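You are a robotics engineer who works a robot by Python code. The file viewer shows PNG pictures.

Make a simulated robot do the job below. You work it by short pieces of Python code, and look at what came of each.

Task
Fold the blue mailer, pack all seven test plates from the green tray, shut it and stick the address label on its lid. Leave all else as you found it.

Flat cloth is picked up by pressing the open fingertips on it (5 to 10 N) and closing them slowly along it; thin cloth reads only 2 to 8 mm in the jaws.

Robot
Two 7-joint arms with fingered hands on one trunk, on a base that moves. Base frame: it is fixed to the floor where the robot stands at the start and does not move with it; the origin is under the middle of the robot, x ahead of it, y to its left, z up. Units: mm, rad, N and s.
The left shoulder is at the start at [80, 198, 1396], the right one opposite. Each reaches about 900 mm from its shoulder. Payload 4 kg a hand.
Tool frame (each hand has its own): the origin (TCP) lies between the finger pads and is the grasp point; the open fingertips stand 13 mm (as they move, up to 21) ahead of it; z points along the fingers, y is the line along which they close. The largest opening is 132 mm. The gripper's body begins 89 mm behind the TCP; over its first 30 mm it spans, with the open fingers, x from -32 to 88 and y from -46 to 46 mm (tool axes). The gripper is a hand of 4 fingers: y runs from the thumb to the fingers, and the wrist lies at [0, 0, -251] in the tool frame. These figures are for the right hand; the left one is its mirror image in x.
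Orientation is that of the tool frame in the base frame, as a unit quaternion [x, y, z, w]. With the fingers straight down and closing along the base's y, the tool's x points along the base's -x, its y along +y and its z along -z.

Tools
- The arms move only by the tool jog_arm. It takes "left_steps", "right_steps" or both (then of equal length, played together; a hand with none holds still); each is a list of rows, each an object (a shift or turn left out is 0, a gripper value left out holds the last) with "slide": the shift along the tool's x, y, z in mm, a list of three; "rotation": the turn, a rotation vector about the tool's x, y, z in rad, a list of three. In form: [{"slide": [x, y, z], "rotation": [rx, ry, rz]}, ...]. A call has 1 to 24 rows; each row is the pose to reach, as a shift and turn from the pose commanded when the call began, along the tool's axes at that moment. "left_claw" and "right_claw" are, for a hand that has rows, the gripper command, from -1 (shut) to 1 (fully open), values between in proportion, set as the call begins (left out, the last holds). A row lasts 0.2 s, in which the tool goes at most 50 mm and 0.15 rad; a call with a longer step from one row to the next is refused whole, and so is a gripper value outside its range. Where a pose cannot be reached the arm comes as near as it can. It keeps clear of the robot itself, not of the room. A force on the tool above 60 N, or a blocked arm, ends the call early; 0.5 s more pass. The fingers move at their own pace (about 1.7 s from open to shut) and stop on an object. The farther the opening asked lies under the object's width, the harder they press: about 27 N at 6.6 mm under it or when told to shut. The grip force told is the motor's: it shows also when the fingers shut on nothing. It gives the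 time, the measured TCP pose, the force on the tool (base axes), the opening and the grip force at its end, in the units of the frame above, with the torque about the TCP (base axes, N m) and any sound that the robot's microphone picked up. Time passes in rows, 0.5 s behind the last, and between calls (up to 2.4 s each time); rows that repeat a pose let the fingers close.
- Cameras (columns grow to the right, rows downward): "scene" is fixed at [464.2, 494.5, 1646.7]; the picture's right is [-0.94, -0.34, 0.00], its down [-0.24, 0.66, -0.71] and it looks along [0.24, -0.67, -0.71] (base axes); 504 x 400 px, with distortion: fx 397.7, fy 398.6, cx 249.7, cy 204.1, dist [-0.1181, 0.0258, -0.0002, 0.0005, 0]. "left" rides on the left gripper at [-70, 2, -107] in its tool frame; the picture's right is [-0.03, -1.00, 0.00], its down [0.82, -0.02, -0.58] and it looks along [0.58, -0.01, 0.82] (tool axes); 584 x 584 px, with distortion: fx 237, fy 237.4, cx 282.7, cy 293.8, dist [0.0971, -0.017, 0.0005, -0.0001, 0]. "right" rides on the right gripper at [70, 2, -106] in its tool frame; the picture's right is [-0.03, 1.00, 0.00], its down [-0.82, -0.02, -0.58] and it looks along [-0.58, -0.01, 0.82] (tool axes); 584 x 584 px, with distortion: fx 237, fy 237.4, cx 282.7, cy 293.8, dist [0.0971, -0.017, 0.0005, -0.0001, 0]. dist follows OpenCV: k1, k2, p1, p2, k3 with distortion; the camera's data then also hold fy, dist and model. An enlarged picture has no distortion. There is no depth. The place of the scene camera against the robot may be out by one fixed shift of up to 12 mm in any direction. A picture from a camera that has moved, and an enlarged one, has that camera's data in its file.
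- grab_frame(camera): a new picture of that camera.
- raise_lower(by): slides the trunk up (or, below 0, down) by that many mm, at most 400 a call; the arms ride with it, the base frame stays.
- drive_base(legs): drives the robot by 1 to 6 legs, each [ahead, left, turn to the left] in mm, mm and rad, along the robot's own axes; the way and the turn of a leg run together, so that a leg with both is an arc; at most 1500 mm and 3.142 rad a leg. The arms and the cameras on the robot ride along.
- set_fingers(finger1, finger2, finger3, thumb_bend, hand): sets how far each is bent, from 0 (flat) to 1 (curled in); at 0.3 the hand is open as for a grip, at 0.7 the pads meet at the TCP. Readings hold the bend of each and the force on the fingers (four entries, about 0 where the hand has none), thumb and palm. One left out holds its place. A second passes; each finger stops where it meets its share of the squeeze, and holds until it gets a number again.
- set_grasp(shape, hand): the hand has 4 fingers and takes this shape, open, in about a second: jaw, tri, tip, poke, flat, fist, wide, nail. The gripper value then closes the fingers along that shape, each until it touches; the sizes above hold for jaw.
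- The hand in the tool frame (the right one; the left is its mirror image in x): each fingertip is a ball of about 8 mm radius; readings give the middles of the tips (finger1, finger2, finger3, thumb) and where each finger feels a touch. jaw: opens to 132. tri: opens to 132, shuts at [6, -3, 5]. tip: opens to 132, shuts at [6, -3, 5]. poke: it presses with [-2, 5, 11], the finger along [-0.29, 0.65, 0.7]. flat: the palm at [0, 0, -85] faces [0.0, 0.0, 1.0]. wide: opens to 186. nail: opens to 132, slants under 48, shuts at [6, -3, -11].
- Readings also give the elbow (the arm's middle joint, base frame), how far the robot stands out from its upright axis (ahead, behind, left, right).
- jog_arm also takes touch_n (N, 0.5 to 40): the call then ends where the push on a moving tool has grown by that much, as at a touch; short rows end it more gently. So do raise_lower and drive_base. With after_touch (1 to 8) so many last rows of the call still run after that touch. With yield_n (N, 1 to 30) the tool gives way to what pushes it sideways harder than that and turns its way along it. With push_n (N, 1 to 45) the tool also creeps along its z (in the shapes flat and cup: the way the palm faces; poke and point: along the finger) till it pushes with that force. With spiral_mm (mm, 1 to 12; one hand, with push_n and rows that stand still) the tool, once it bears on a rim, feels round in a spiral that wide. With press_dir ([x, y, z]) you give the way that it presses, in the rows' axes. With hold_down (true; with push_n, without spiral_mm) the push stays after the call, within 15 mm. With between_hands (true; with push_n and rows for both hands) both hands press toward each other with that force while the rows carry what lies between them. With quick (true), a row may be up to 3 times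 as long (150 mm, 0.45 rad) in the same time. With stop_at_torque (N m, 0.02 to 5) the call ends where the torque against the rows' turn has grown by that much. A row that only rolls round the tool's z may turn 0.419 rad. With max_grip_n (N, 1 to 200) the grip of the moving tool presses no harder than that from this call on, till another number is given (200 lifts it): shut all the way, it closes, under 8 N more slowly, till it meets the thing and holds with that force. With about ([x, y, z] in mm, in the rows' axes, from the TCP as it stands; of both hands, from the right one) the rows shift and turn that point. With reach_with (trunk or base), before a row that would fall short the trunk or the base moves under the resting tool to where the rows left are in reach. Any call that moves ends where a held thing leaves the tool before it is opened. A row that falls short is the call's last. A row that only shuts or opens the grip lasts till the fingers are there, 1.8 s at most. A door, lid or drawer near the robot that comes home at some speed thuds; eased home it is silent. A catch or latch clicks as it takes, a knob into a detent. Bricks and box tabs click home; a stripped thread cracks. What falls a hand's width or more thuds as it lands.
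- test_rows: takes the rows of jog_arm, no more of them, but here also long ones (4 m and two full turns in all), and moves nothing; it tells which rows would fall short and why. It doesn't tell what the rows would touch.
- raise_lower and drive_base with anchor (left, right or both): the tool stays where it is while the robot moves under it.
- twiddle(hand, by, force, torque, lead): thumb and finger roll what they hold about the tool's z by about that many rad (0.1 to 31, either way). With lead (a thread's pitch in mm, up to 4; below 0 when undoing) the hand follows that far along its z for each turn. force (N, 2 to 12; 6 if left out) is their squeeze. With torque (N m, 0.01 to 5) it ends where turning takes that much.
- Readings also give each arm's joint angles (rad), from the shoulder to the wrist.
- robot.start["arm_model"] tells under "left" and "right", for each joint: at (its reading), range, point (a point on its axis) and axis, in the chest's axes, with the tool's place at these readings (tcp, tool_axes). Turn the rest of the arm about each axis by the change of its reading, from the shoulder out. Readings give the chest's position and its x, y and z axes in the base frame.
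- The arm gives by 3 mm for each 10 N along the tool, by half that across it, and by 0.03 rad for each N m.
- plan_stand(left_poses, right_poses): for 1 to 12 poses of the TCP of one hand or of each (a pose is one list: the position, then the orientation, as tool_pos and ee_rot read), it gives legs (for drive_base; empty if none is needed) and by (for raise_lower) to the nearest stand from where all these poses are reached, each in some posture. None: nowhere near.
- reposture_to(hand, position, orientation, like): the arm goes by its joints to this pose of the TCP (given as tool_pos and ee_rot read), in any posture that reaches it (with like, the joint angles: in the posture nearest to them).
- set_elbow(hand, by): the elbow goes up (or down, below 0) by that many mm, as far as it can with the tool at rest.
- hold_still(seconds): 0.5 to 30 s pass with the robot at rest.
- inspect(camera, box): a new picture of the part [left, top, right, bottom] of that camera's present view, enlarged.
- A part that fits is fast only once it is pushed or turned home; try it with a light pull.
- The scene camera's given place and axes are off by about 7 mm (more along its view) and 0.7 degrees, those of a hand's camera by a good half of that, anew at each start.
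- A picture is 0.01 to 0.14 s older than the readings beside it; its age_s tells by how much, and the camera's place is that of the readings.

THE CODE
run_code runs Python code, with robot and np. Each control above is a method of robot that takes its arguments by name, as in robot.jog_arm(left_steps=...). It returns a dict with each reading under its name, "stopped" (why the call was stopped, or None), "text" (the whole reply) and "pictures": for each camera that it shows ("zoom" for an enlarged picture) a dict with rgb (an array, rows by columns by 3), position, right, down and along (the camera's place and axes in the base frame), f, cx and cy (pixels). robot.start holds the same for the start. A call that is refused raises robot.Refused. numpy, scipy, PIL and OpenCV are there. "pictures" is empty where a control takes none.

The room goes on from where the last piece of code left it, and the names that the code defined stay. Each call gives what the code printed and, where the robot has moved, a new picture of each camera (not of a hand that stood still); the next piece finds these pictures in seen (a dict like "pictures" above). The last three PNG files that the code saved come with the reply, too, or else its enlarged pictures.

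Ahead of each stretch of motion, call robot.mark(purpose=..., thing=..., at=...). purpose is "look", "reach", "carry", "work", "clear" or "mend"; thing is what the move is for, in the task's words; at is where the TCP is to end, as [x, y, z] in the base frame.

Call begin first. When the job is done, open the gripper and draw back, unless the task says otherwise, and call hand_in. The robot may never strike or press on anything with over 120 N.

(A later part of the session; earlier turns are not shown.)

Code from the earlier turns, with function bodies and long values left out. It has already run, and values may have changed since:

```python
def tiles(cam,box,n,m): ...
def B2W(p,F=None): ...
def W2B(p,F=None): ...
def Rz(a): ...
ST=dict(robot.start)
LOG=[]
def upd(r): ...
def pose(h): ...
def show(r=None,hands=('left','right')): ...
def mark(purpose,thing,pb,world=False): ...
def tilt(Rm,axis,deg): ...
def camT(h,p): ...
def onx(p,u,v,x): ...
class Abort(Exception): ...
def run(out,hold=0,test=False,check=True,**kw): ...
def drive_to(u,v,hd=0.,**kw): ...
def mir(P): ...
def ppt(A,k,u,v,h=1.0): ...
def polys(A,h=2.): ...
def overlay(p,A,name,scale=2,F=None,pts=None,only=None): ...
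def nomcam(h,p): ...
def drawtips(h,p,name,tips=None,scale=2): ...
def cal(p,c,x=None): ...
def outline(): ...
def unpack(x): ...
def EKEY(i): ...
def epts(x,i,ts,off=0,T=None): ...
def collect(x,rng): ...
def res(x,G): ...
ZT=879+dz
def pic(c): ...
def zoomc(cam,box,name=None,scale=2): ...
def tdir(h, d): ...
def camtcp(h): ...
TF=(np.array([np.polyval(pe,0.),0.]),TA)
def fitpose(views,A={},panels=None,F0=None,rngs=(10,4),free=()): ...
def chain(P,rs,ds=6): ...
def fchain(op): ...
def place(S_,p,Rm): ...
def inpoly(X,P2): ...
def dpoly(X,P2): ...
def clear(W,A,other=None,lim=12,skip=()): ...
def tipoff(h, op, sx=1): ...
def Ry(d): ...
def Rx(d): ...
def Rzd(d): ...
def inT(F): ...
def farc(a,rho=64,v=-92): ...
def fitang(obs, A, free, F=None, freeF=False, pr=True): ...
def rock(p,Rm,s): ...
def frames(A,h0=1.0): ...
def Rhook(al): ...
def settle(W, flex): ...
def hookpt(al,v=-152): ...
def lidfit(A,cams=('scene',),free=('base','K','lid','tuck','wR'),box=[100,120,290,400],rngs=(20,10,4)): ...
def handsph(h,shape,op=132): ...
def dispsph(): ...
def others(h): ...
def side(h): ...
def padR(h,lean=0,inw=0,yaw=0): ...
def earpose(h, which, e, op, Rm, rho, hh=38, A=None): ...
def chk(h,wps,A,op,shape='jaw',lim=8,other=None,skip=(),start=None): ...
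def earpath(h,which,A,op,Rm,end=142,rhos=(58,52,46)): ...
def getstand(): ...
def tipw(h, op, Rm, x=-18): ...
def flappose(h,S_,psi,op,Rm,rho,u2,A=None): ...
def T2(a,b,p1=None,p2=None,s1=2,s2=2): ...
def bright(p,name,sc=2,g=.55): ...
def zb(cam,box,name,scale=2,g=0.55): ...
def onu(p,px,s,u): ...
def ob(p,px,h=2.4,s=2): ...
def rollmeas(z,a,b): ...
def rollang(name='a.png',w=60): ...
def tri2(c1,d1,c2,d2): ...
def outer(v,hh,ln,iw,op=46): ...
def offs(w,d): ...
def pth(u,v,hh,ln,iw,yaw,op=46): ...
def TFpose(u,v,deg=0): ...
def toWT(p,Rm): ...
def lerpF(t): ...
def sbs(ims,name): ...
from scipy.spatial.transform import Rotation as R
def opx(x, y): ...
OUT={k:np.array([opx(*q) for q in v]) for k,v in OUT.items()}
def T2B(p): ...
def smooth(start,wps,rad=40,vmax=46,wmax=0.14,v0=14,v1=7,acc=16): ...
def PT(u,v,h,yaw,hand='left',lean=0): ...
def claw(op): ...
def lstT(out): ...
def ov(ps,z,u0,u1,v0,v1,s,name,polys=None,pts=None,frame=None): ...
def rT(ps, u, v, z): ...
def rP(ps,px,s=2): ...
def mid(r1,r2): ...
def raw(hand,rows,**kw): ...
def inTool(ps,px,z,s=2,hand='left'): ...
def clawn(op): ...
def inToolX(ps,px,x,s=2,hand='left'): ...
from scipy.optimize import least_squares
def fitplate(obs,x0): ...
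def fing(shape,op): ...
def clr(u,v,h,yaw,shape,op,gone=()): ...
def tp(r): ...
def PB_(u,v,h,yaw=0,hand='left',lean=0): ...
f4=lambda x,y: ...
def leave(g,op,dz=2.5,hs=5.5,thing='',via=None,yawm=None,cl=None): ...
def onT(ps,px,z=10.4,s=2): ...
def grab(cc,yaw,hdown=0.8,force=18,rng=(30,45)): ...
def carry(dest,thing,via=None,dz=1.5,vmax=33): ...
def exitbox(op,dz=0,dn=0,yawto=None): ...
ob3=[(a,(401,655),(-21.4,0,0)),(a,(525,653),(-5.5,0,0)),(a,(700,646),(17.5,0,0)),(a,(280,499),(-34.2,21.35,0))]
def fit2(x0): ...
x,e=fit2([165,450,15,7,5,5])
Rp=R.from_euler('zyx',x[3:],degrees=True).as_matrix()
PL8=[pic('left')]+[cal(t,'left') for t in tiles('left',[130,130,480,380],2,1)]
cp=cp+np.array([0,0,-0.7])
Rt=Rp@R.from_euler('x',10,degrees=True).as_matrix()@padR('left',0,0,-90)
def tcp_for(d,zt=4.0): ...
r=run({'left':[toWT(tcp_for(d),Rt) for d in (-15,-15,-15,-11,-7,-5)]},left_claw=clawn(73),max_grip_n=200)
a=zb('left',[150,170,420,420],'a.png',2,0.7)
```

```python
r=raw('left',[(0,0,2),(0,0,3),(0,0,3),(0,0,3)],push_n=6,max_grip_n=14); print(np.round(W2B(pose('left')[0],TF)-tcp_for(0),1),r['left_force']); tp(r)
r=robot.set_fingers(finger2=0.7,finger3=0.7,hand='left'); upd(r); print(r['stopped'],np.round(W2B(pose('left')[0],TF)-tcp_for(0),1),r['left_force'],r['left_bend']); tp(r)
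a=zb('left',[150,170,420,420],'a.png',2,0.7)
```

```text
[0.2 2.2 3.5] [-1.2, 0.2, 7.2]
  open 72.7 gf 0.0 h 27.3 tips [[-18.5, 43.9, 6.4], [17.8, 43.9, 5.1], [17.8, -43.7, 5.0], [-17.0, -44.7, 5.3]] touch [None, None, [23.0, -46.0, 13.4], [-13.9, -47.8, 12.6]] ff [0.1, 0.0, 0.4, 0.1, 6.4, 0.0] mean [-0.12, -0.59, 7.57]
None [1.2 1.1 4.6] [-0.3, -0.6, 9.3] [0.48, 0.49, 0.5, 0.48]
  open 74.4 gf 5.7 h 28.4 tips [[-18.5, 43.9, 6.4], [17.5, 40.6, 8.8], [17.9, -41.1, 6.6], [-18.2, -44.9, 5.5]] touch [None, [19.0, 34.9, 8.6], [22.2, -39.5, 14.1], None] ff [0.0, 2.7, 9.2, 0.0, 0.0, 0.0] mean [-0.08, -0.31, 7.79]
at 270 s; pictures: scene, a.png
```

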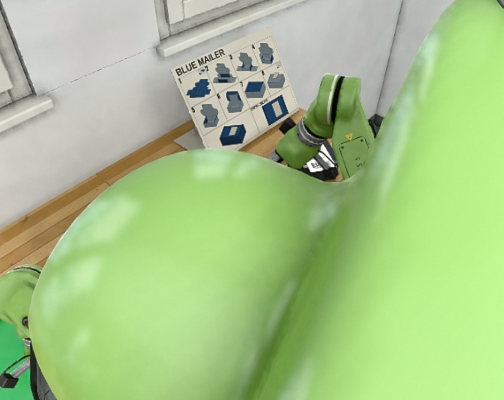

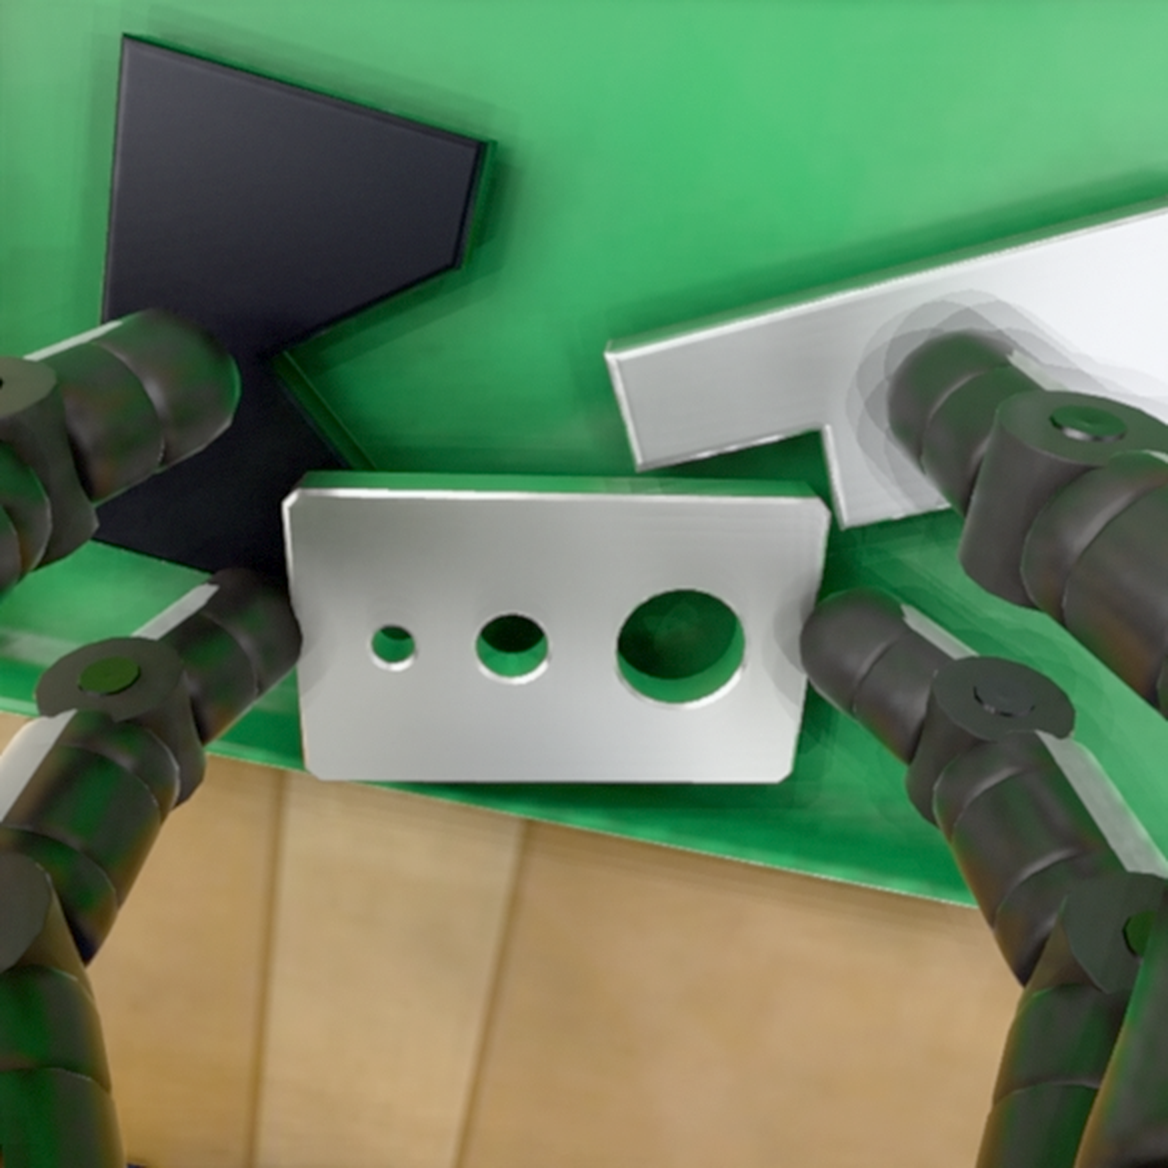

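```python
r=raw('left',[(0,0,-2.8),(0,0,-2.8)],max_grip_n=22); print(np.round(W2B(pose('left')[0],TF)-tcp_for(0),1),r['left_force']); tp(r)
r=robot.set_fingers(finger2=0.7,finger3=0.7,hand='left'); upd(r); print(r['stopped'],np.round(W2B(pose('left')[0],TF)-tcp_for(0),1),r['left_force'],r['left_bend']); tp(r)
ff=r['left_finger forces']
if min(ff[1],ff[2])>4:
    r=raw('left',[(0,0,-5),(0,0,-10),(0,0,-12)]); print(r['stopped'],r['left_force']); tp(r)
a=zb('left',[150,170,420,420],'a.png',2,0.7)
```

```text
[1.2 1.1 4.7] [-1.9, -0.8, 4.9]
  open 74.4 gf 3.4 h 28.5 tips [[-18.5, 43.9, 6.4], [17.5, 40.6, 8.8], [17.9, -41.1, 6.6], [-18.2, -44.9, 5.5]] touch [None, [19.2, 35.2, 9.9], [22.1, -40.7, 14.4], None] ff [0.0, 2.2, 5.2, 0.0, 0.0, 0.0] mean None
None [1.2 1.1 5. ] [-1.5, 0.6, 3.7] [0.48, 0.5, 0.5, 0.48]
  open 74.4 gf 6.9 h 28.8 tips [[-18.5, 43.9, 6.4], [18.5, 40.1, 9.3], [17.8, -40.2, 7.4], [-18.2, -44.9, 5.5]] touch [None, [19.5, 35.1, 9.5], [20.0, -36.4, 11.4], None] ff [0.0, 5.8, 7.6, 0.1, 0.0, 0.1] mean [-0.53, 0.15, 4.16]
stopped in row 3 (left hand): the held thing left the tool; the commanded pose is now the measured one [-0.9, -0.5, 0.3]
  open 74.4 gf 0.1 h 38.9 tips [[-18.5, 43.9, 6.4], [17.4, 27.4, 7.2], [18.1, -26.5, 6.1], [-18.2, -44.9, 5.5]] touch None ff [0.0, 0.0, 0.0, 0.0, 0.0, 0.0] mean None
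at 273 s; pictures: scene, left, a.png
```

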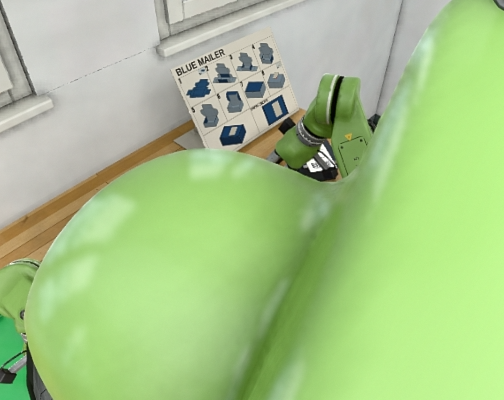

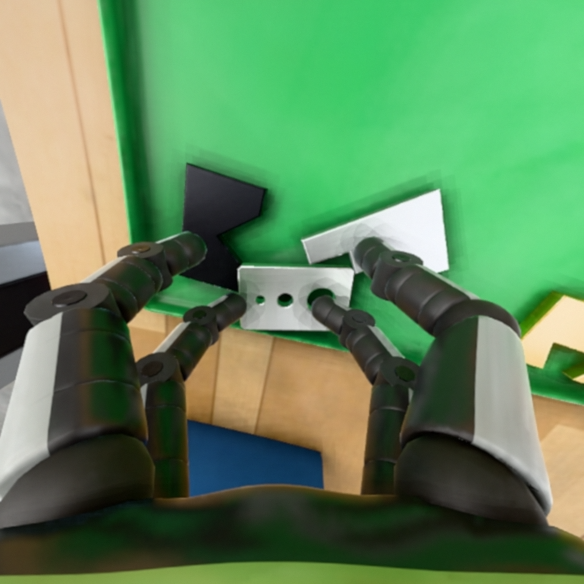

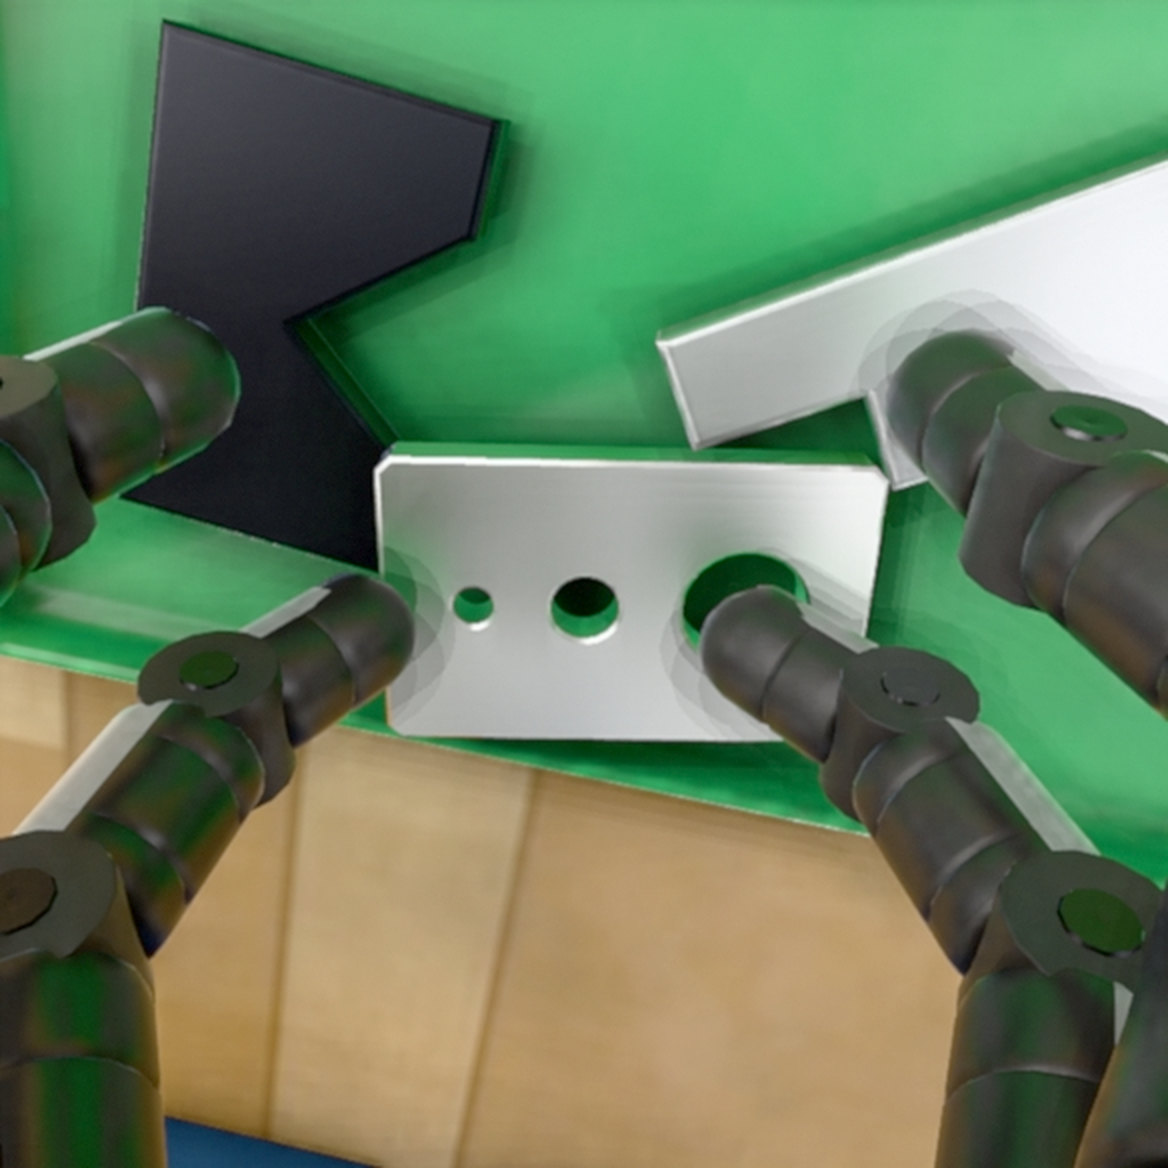

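```python
def fit3(ps,pts,edges,x0,prior=None):
    def res(x):
        Rm=R.from_euler('zyx',x[3:],degrees=True).as_matrix(); e=[]
        for px,m in pts:
            X=B2W(Rm@np.array(m,float)+x[:3],TF); c_,d=rP(ps,px); e+=list(np.cross(X-c_,d))
        for px,axis,val in edges:
            c_,d=rP(ps,px); c_=Rm.T@(W2B(c_,TF)-x[:3]); d=Rm.T@(Rz(-TF[1])@d); q=c_-d*c_[2]/d[2]; e.append(q[axis]-val)
        if prior: e+=prior(x,Rm)
        return e
    s=least_squares(res,x0); return s.x,np.abs(s.fun).max()
x,e=fit3(a,[((473,608),(-21.4,0,0)),((585,610),(-5.5,0,0)),((374,454),(-34.2,21.35,0)),((889,465),(34.2,21.35,0)),((389,736),(-34.2,-21.35,0))],[((750,742),1,-21.35),((868,630),0,34.2)],[170,452,16,9,6,0],lambda x,Rm:[0.5*((Rm@np.array([34.2,0,0])+x[:3])[2]-10.6)])
print(np.round(x,1),round(e,2))
Rp=R.from_euler('zyx',x[3:],degrees=True).as_matrix(); cp=x[:3]
for m in [(-34.2,-21.35,0),(-34.2,21.35,0),(34.2,21.35,0),(34.2,-21.35,0),(17.5,0,0)]: print(np.round(Rp@np.array(m)+cp,1))
r=robot.set_fingers(finger1=0.8,thumb_bend=0.8,finger2=0.5,finger3=0.5,hand='left'); upd(r); tp(r); print(r['left_bend'])
a=zb('left',[150,170,420,420],'a.png',2,0.7)
```

```text
[176.6 455.1  16.5   9.3   7.3  -3.3] 0.64
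[146.6 428.8  21.9]
[139.7 470.9  20.4]
[206.7 481.4  11.1]
[213.5 439.3  12.7]
[193.8 457.8  14.1]
  open 0.1 gf 0.0 h 38.8 tips [[-18.2, 14.5, 0.5], [18.2, 40.8, 6.1], [17.7, -40.9, 6.4], [-18.0, 3.0, -0.4]] touch None ff [0.0, 0.0, 0.0, 0.0, 0.0, 0.0] mean [-0.13, -0.32, 0.0]
[0.68, 0.5, 0.5, 0.75]
at 274 s; pictures: scene, left, a.png
```

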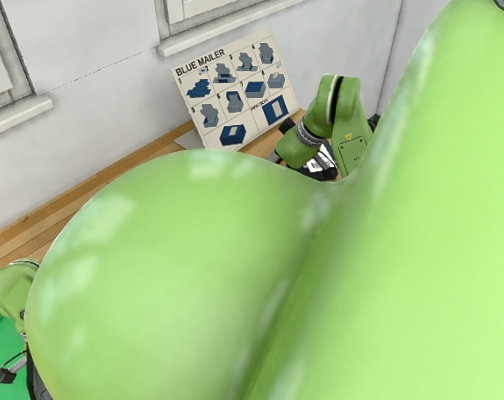

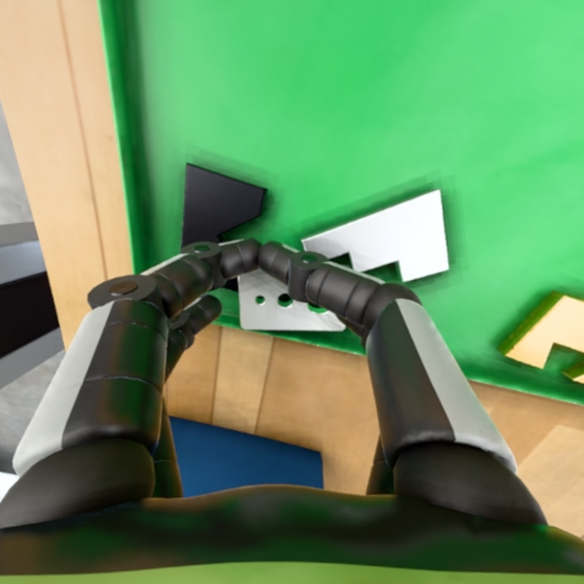

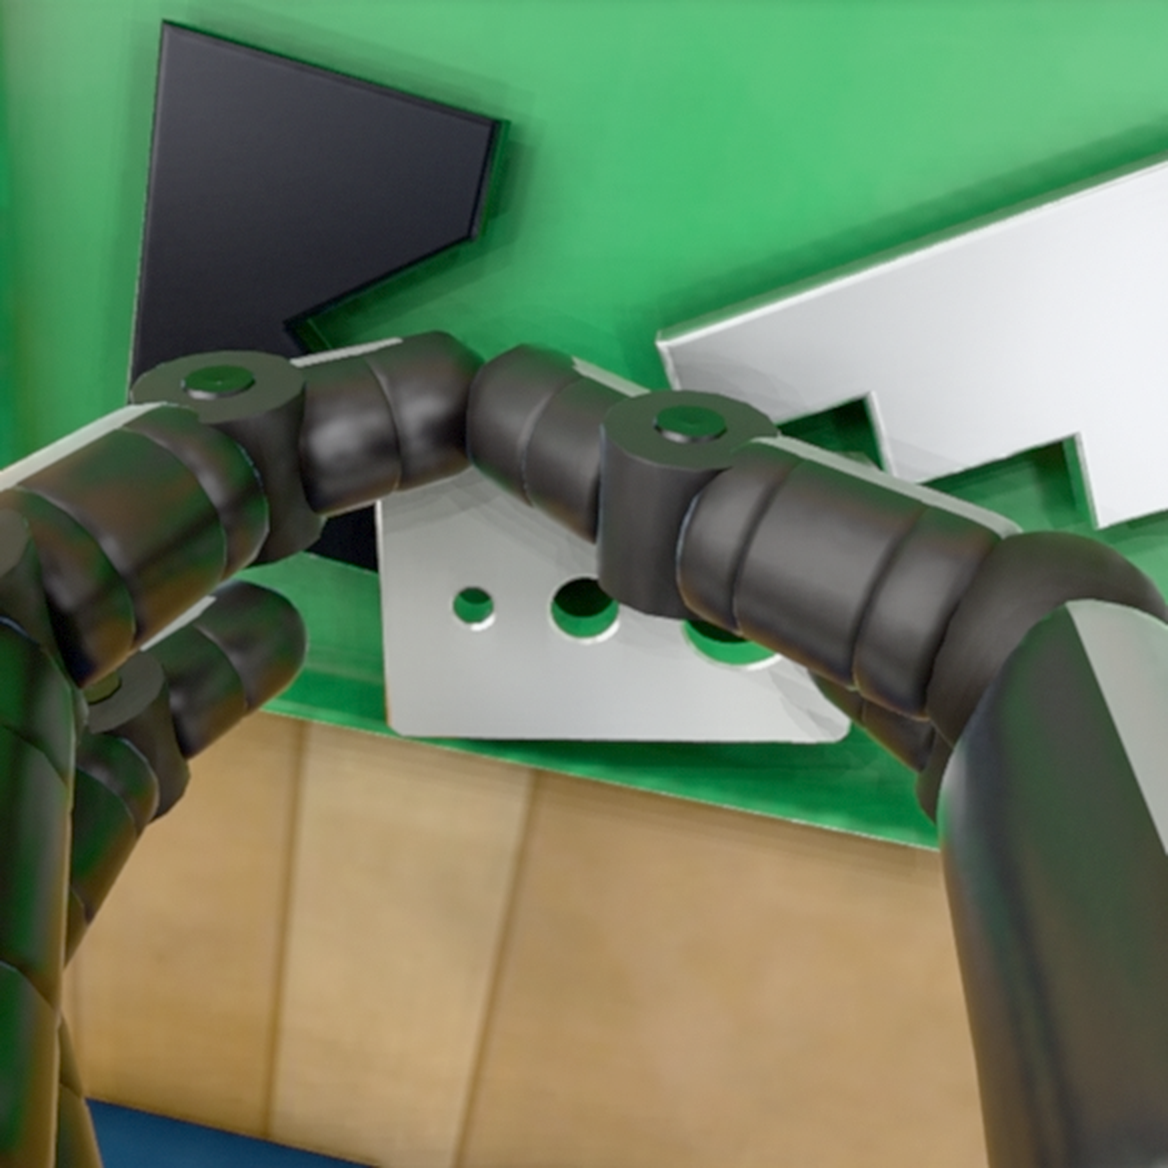

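```python
Rt=R.from_euler('zyx',[9.3,6,0],degrees=True).as_matrix()@R.from_euler('x',8,degrees=True).as_matrix()@padR('left',0,0,-90)
hole=Rp@np.array([17.0,0,0])+cp
f3=np.array([17.7,-40.9,6.4])
def tcp_for(d): return hole+Rp@np.array([0,0,-d])-Rt@f3
for key,q in zip('f1 f2 f3 th'.split(),ST['left_fingertips']): print(key,np.round(tcp_for(0)+Rt@np.array(q),1))
mark('mend','test plate (three holes)',T2B(tcp_for(0)))
out=smooth(pose('left'),[toWT(tcp_for(-14),Rt),toWT(tcp_for(-7),Rt)],rad=[4],v0=8,v1=4); lstT(out)
r=run({'left':out},max_grip_n=200); show(r,('left',)); print(np.round(W2B(pose('left')[0],TF)-tcp_for(-7),1)); tp(r)
a=zb('left',[150,170,420,420],'a.png',2,0.7)
```

```text
f1 [134.4 483.   31.3]
f2 [113.2 444.   22.9]
f3 [193.3 457.7  14.2]
th [145.9 484.6  31. ]
3 [(160, 467, 40), (153, 468, 38), (152, 468, 34)]
stopped: None | t 275.6
  > left joints allow a turn about the tool's z of: [2.269, -4.189]
left B [ -3.3 287.2  33.7] z [-0.12  0.14 -0.98] y [-0.98 -0.18  0.1 ] F [-0.7 -0.2 -1. ] open 0.1 ff [0.0, 0.1, 0.0, 0.1, 0.1, 0.1] q [ 0.15 -0.31  0.89  1.19  2.08  2.38 -0.93]
[ 0.5  0.7 -0.7]
  open 0.1 gf 0.0 h 33.7 tips [[-17.8, 13.3, 1.2], [18.2, 40.8, 6.1], [17.7, -40.9, 6.4], [-18.0, 3.0, -0.4]] touch None ff [0.0, 0.1, 0.0, 0.1, 0.1, 0.1] mean None
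at 276 s; pictures: scene, left, a.png
```

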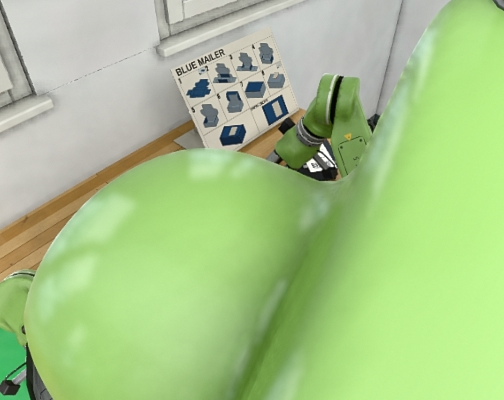

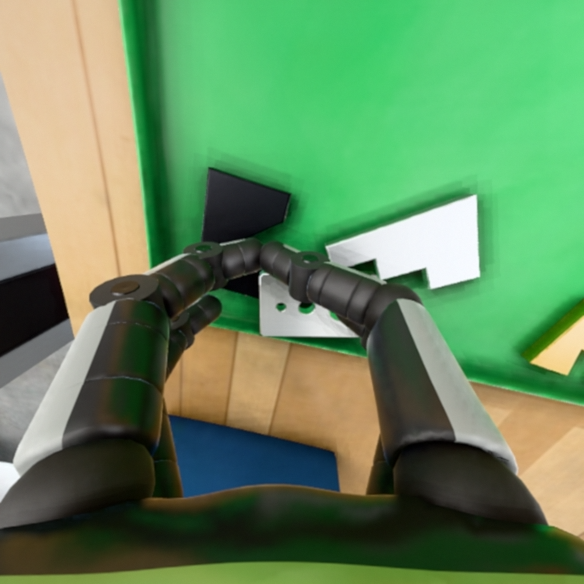

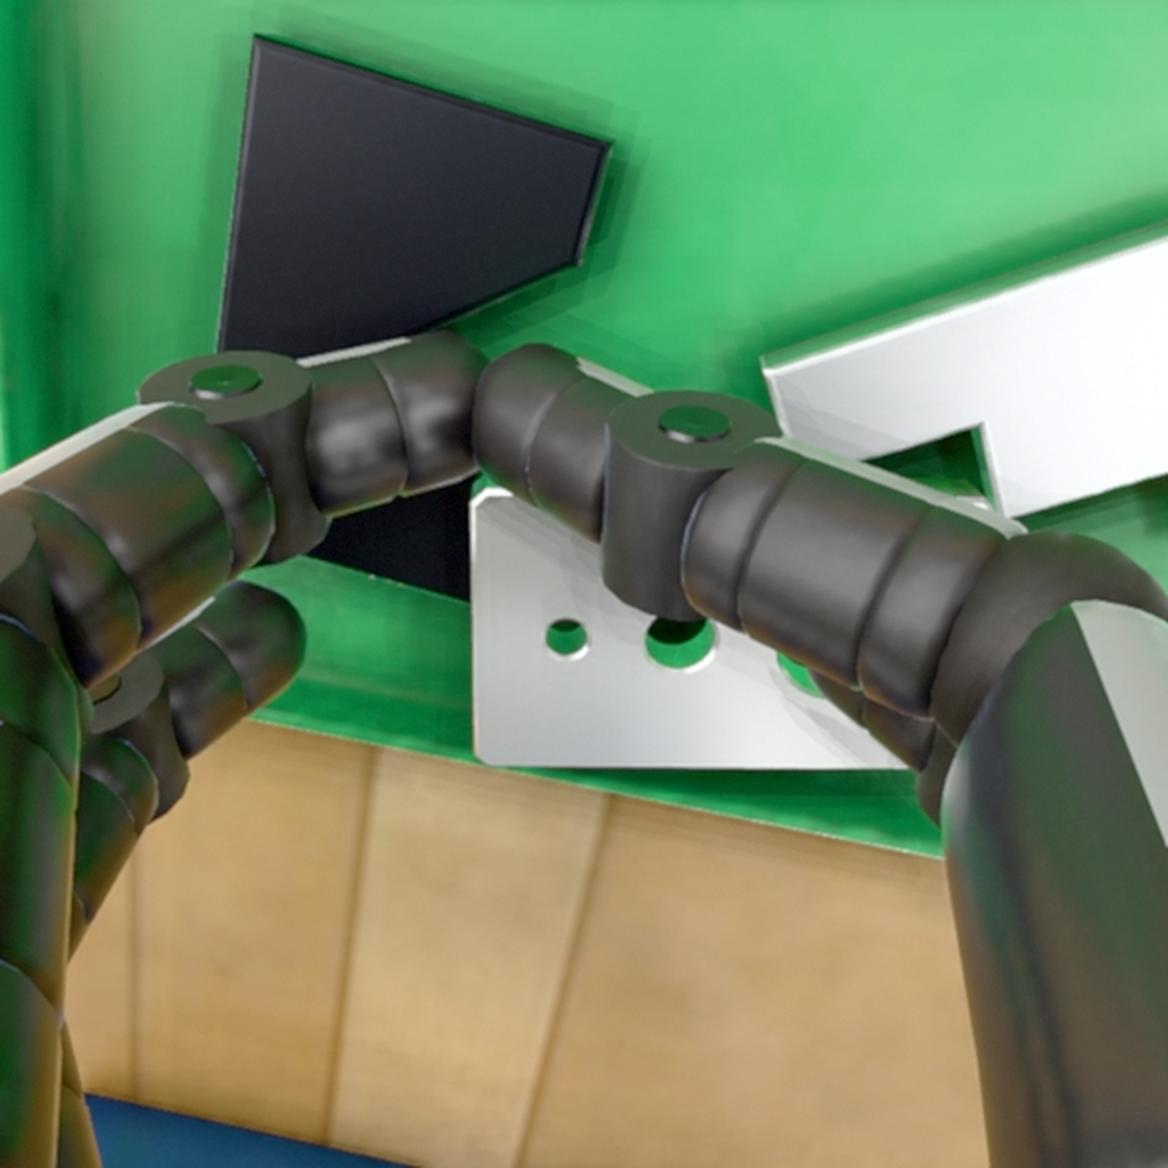

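```python
r=raw('left',[(0,0,2),(0,0,4),(0,0,5),(0,0,5),(0,0,5)],push_n=4); e_=W2B(pose('left')[0],TF)-tcp_for(0); print(np.round(e_,1),r['left_force']); tp(r)
if e_[2]<3:
    r=robot.set_fingers(finger2=0.72,hand='left'); upd(r); print(r['stopped'],np.round(W2B(pose('left')[0],TF)-tcp_for(0),1),r['left_force'],r['left_bend']); tp(r)
a=zb('left',[150,170,420,420],'a.png',2,0.7)
```

```text
[ 0.9  3.8 -0.9] [1.0, -1.2, 6.2]
  open 0.1 gf 3.2 h 26.6 tips [[-17.8, 13.3, 1.2], [18.3, 40.9, 4.5], [18.4, -40.3, 5.8], [-18.0, 3.0, -0.4]] touch [None, None, [22.1, -39.7, 14.6], None] ff [0.1, 0.0, 7.1, 0.0, 0.0, 0.1] mean [0.3, -0.75, 3.53]
None [-1.3  2.7  0.1] [-3.0, -0.9, 11.4] [0.69, 0.55, 0.51, 0.75]
  open 0.1 gf 5.2 h 27.6 tips [[-17.8, 13.3, 1.2], [18.1, 32.6, 7.9], [18.4, -40.3, 5.8], [-18.0, 3.0, -0.4]] touch [None, [16.4, 33.6, 17.1], [17.8, -33.1, 7.0], None] ff [0.0, 11.6, 0.7, 0.1, 0.0, 0.0] mean [-2.52, -0.37, 8.94]
at 279 s; pictures: scene, left, a.png
```

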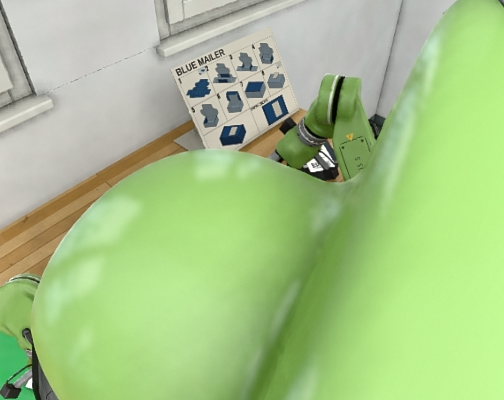

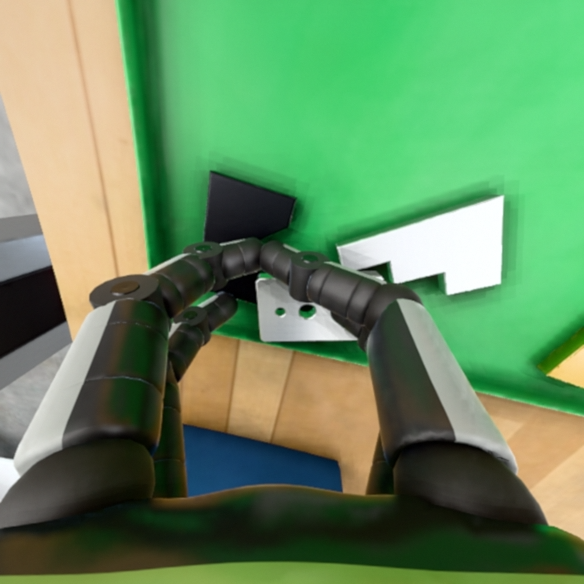

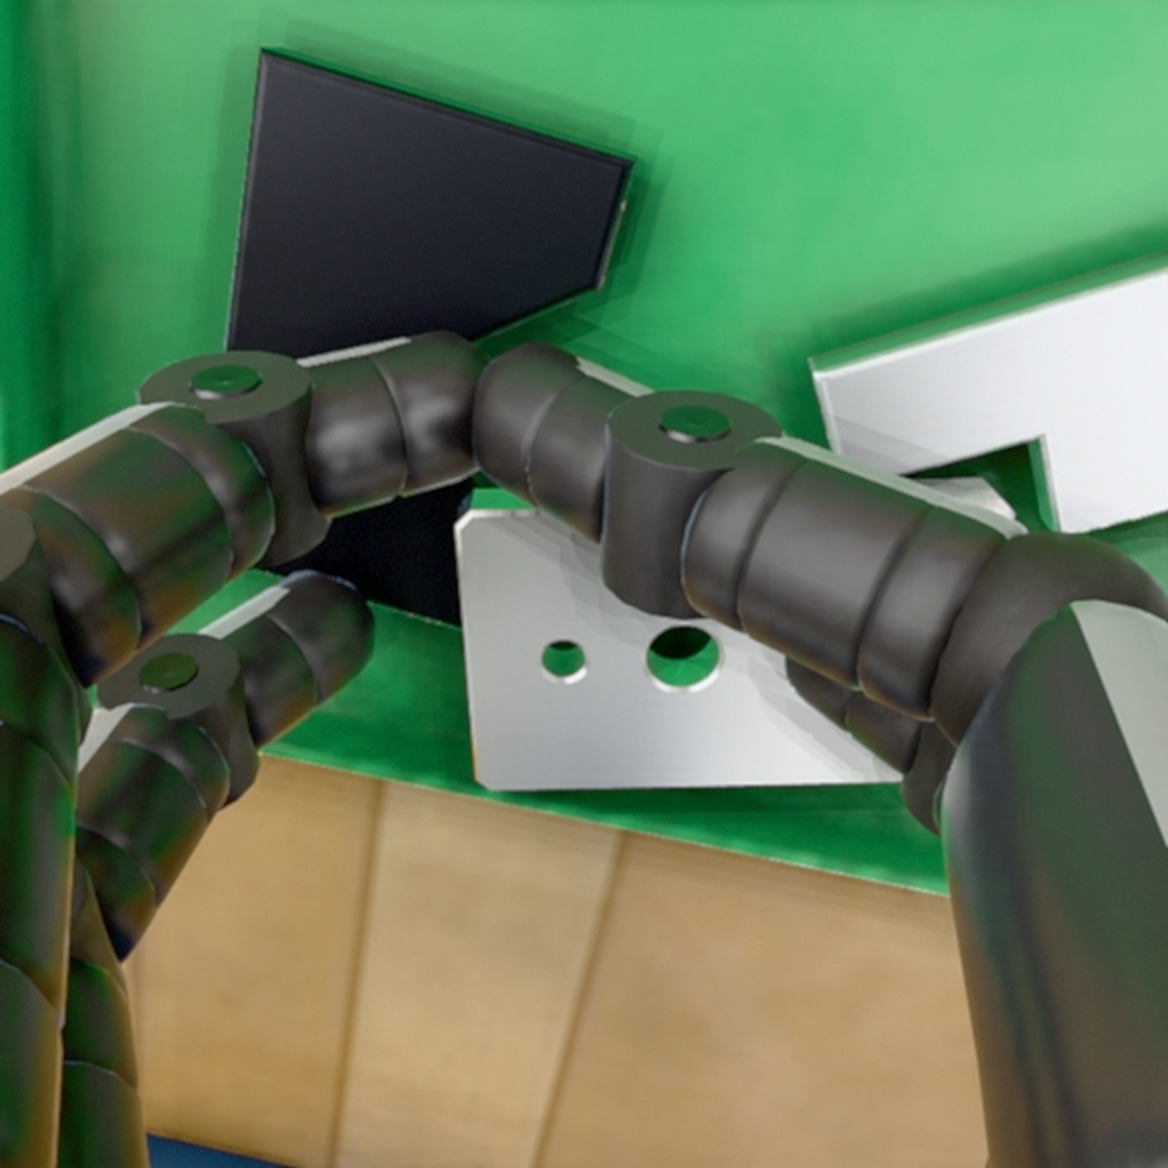

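```python
rows=[{'slide':[0,0,-1.5],'rotation':[-0.03,0,0]},{'slide':[0,0,-2.2],'rotation':[-0.05,0,0]}]+[{'slide':[0,0,-2.2],'rotation':[-0.05,0,0]}]*4
r=robot.jog_arm(left_steps=rows,about=[18.4,-40.3,5.8]); upd(r); show(r,('left',)); tp(r); print(r['left_bend'])
a=zb('left',[150,170,420,420],'a.png',2,0.7)
```

```text
stopped: None | t 280.3
  > left joints allow a turn about the tool's z of: [2.269, -4.189]
left B [ -5.4 287.7  30.1] z [-0.17  0.12 -0.98] y [-0.97 -0.18  0.15] F [-0.4 -0.1  5.2] open 0.1 ff [0.0, 5.6, 1.4, 0.0, 0.0, 0.0] q [ 0.16 -0.26  0.88  1.12  2.06  2.42 -0.96]
  open 0.1 gf 3.3 h 30.1 tips [[-17.8, 13.3, 1.2], [17.1, 13.1, 7.3], [17.4, -42.9, 4.2], [-18.0, 3.0, -0.4]] touch [None, [21.0, 11.7, 14.2], [20.0, -37.0, 6.2], None] ff [0.0, 5.6, 1.4, 0.0, 0.0, 0.0] mean [-1.64, -0.1, 3.7]
[0.69, 0.66, 0.49, 0.75]
at 280 s; pictures: scene, a.png
```

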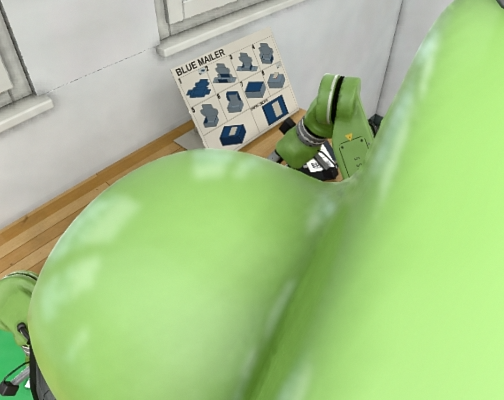

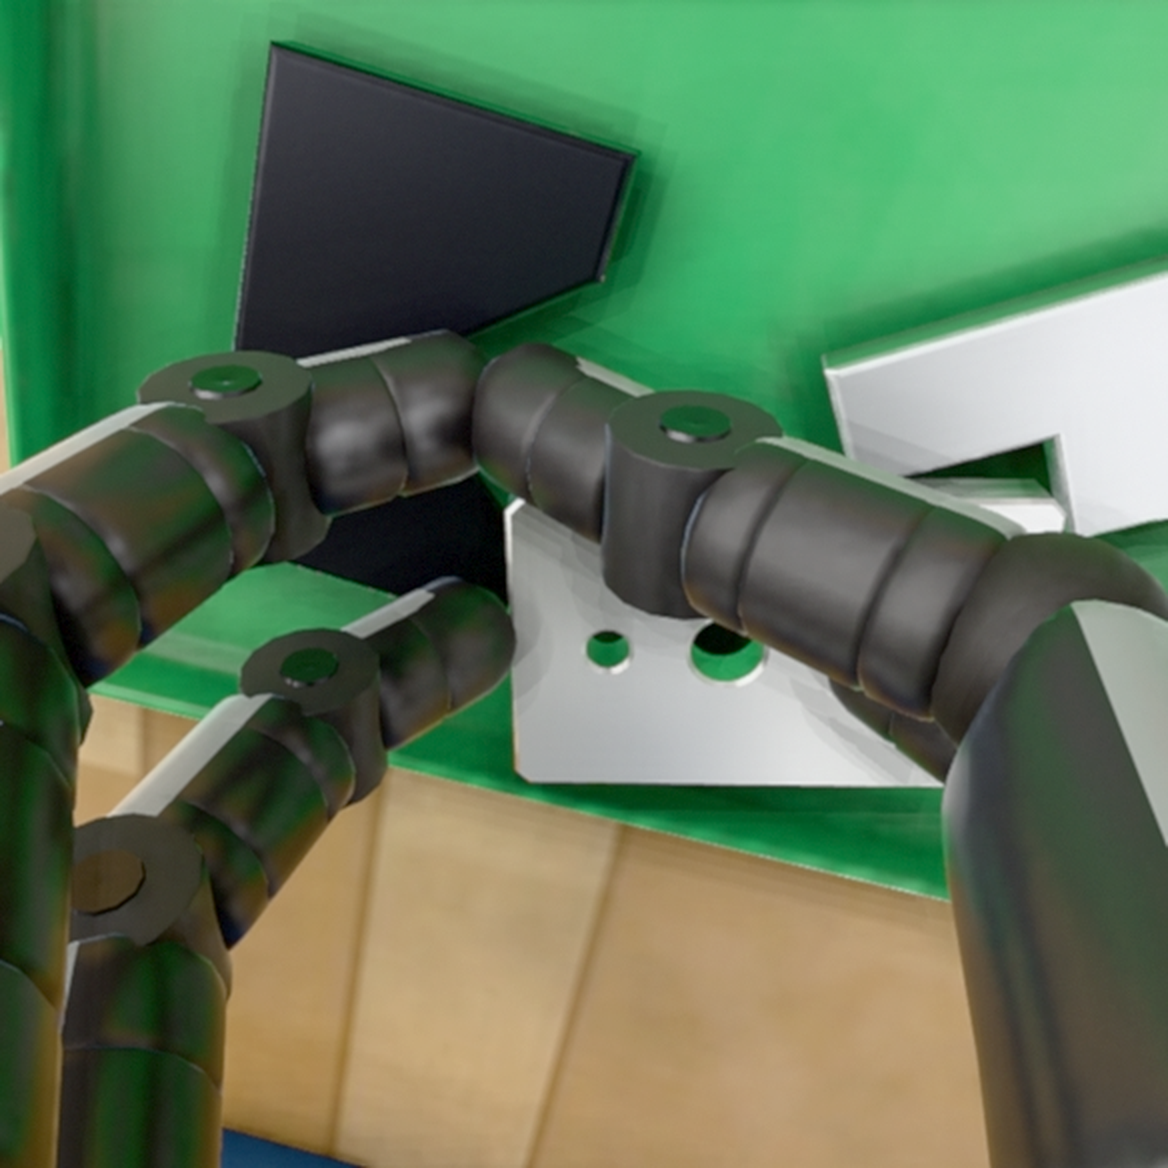

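```python
r=robot.set_fingers(finger2=0.85,finger3=0.75,hand='left'); upd(r); print(r['stopped'],r['left_force'],r['left_bend']); tp(r)
r=raw('left',[(0,0,-1.5),(0,0,-3),(0,0,-3)]); print(r['stopped'],r['left_force'],r['left_bend']); tp(r)
a=zb('left',[150,170,420,420],'a.png',2,0.7)
```

```text
None [-0.3, -0.2, 4.1] [0.69, 0.67, 0.5, 0.75]
  open 0.1 gf 9.0 h 28.7 tips [[-17.8, 13.3, 1.2], [17.5, 11.8, 7.3], [17.8, -41.2, 5.2], [-17.3, 3.5, -2.1]] touch [None, [19.6, 7.8, 9.8], [19.9, -36.0, 6.6], None] ff [0.1, 10.4, 8.5, 0.0, 0.0, 0.0] mean [-1.46, -0.46, 5.09]
None [-0.4, 0.0, 4.9] [0.69, 0.69, 0.51, 0.75]
  open 0.1 gf 6.1 h 31.3 tips [[-17.8, 13.3, 1.2], [18.1, 9.7, 6.2], [19.5, -38.9, 4.9], [-17.3, 3.5, -2.1]] touch [None, [18.7, 6.4, 10.1], [18.7, -35.9, 9.0], None] ff [0.0, 6.2, 5.8, 0.0, 0.0, 0.0] mean None
at 282 s; pictures: scene, a.png
```

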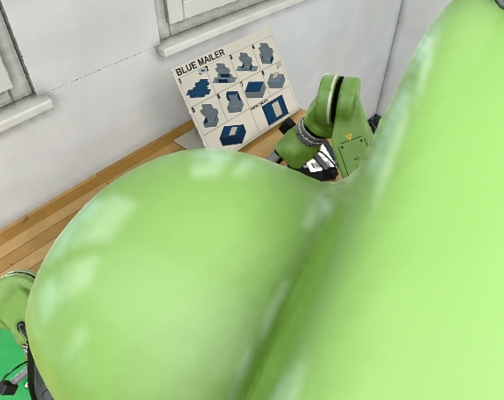

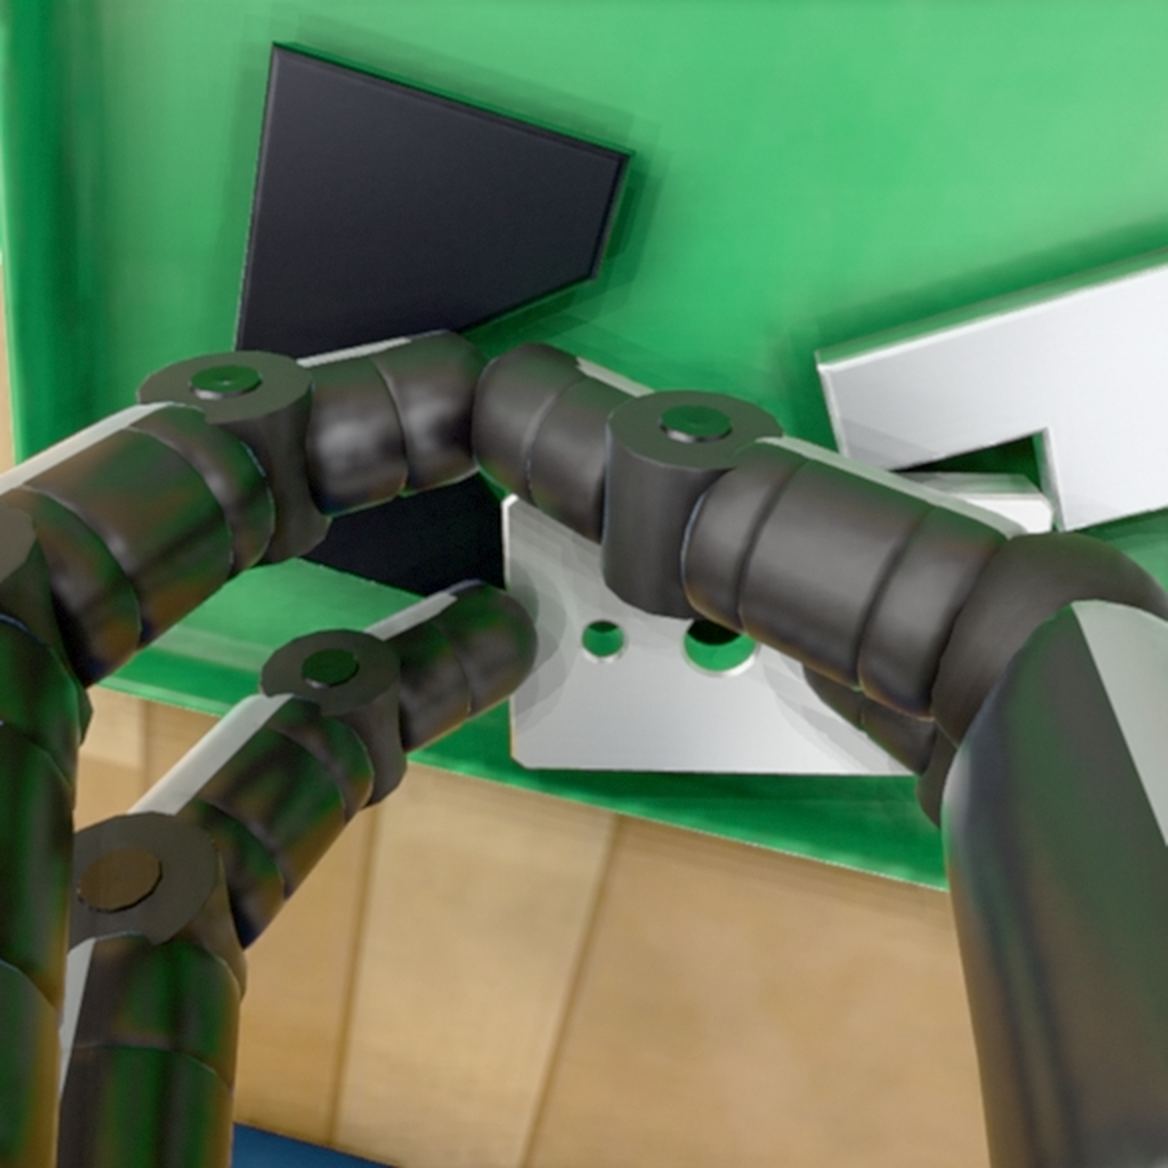

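```python
r=robot.set_fingers(finger2=0.9,finger3=0.48,hand='left'); upd(r); print(r['stopped'],r['left_force'],r['left_bend']); tp(r)
f3=np.array(r['left_fingertips'][2]); pw,Rw=pose('left'); Rt=Rz(-TF[1])@Rw
print(np.round(W2B(pw+Rw@f3,TF),1))
a=zb('left',[150,170,420,420],'a.png',2,0.7)
```

```text
None [-0.6, -0.7, 0.5] [0.69, 0.76, 0.49, 0.74]
  open 0.1 gf 0.3 h 31.3 tips [[-17.8, 13.3, 1.2], [17.5, -4.1, -0.7], [17.7, -42.5, 4.8], [-17.3, 3.5, -2.1]] touch None ff [0.0, 0.1, 0.2, 0.0, 0.0, 0.0] mean [-0.11, -0.02, 1.23]
[195.7 460.6  17.7]
at 283 s; pictures: scene, a.png
```

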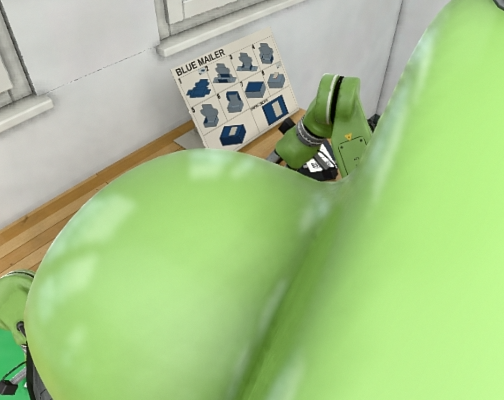

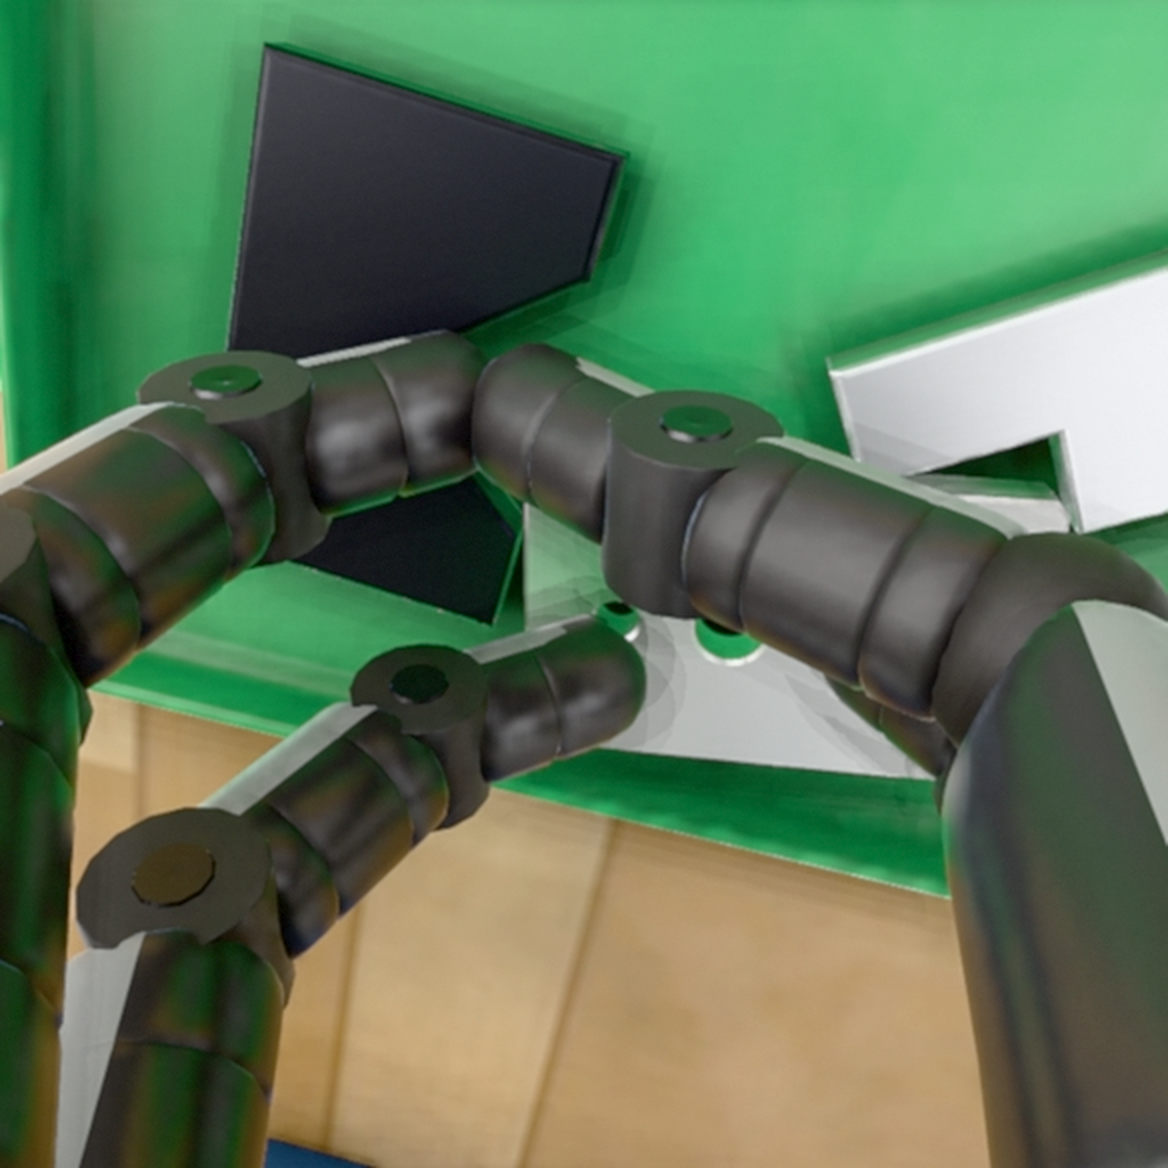

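```python
for nm,q in [('mid hole',(729,638)),('small',(618,618)),('R edge',(620,748)),('R edge',(920,776)),('near edge',(525,510)),('near edge',(527,628)),('far-left',(1062,508)),('step a',(831,371)),('step b',(1060,434)),('step c',(1083,531)),('dark a',(493,623)),('dark b',(518,540)),('dark c',(624,155)),('dark d',(267,48))]: print(nm,np.round(onT(a,q,10.4),1))
pl=pic('left'); ov([pl],ZT+10.4,80,400,410,600,3.5,'o.png',OUT)
```

```text
mid hole [175.6 454.8]
small [160.1 453.8]
R edge [164.9 432.6]
R edge [207.3 440.4]
near edge [144.5 466.4]
near edge [147.9 448.7]
far-left [210.2 483.7]
step a [177.9 493.8]
step b [206.4 492.6]
step c [213.8 481.5]
dark a [143.  448.2]
dark b [144.3 461.8]
dark c [148.1 512.4]
dark d [105.4 515.2]
at 283 s; pictures: o.png
```

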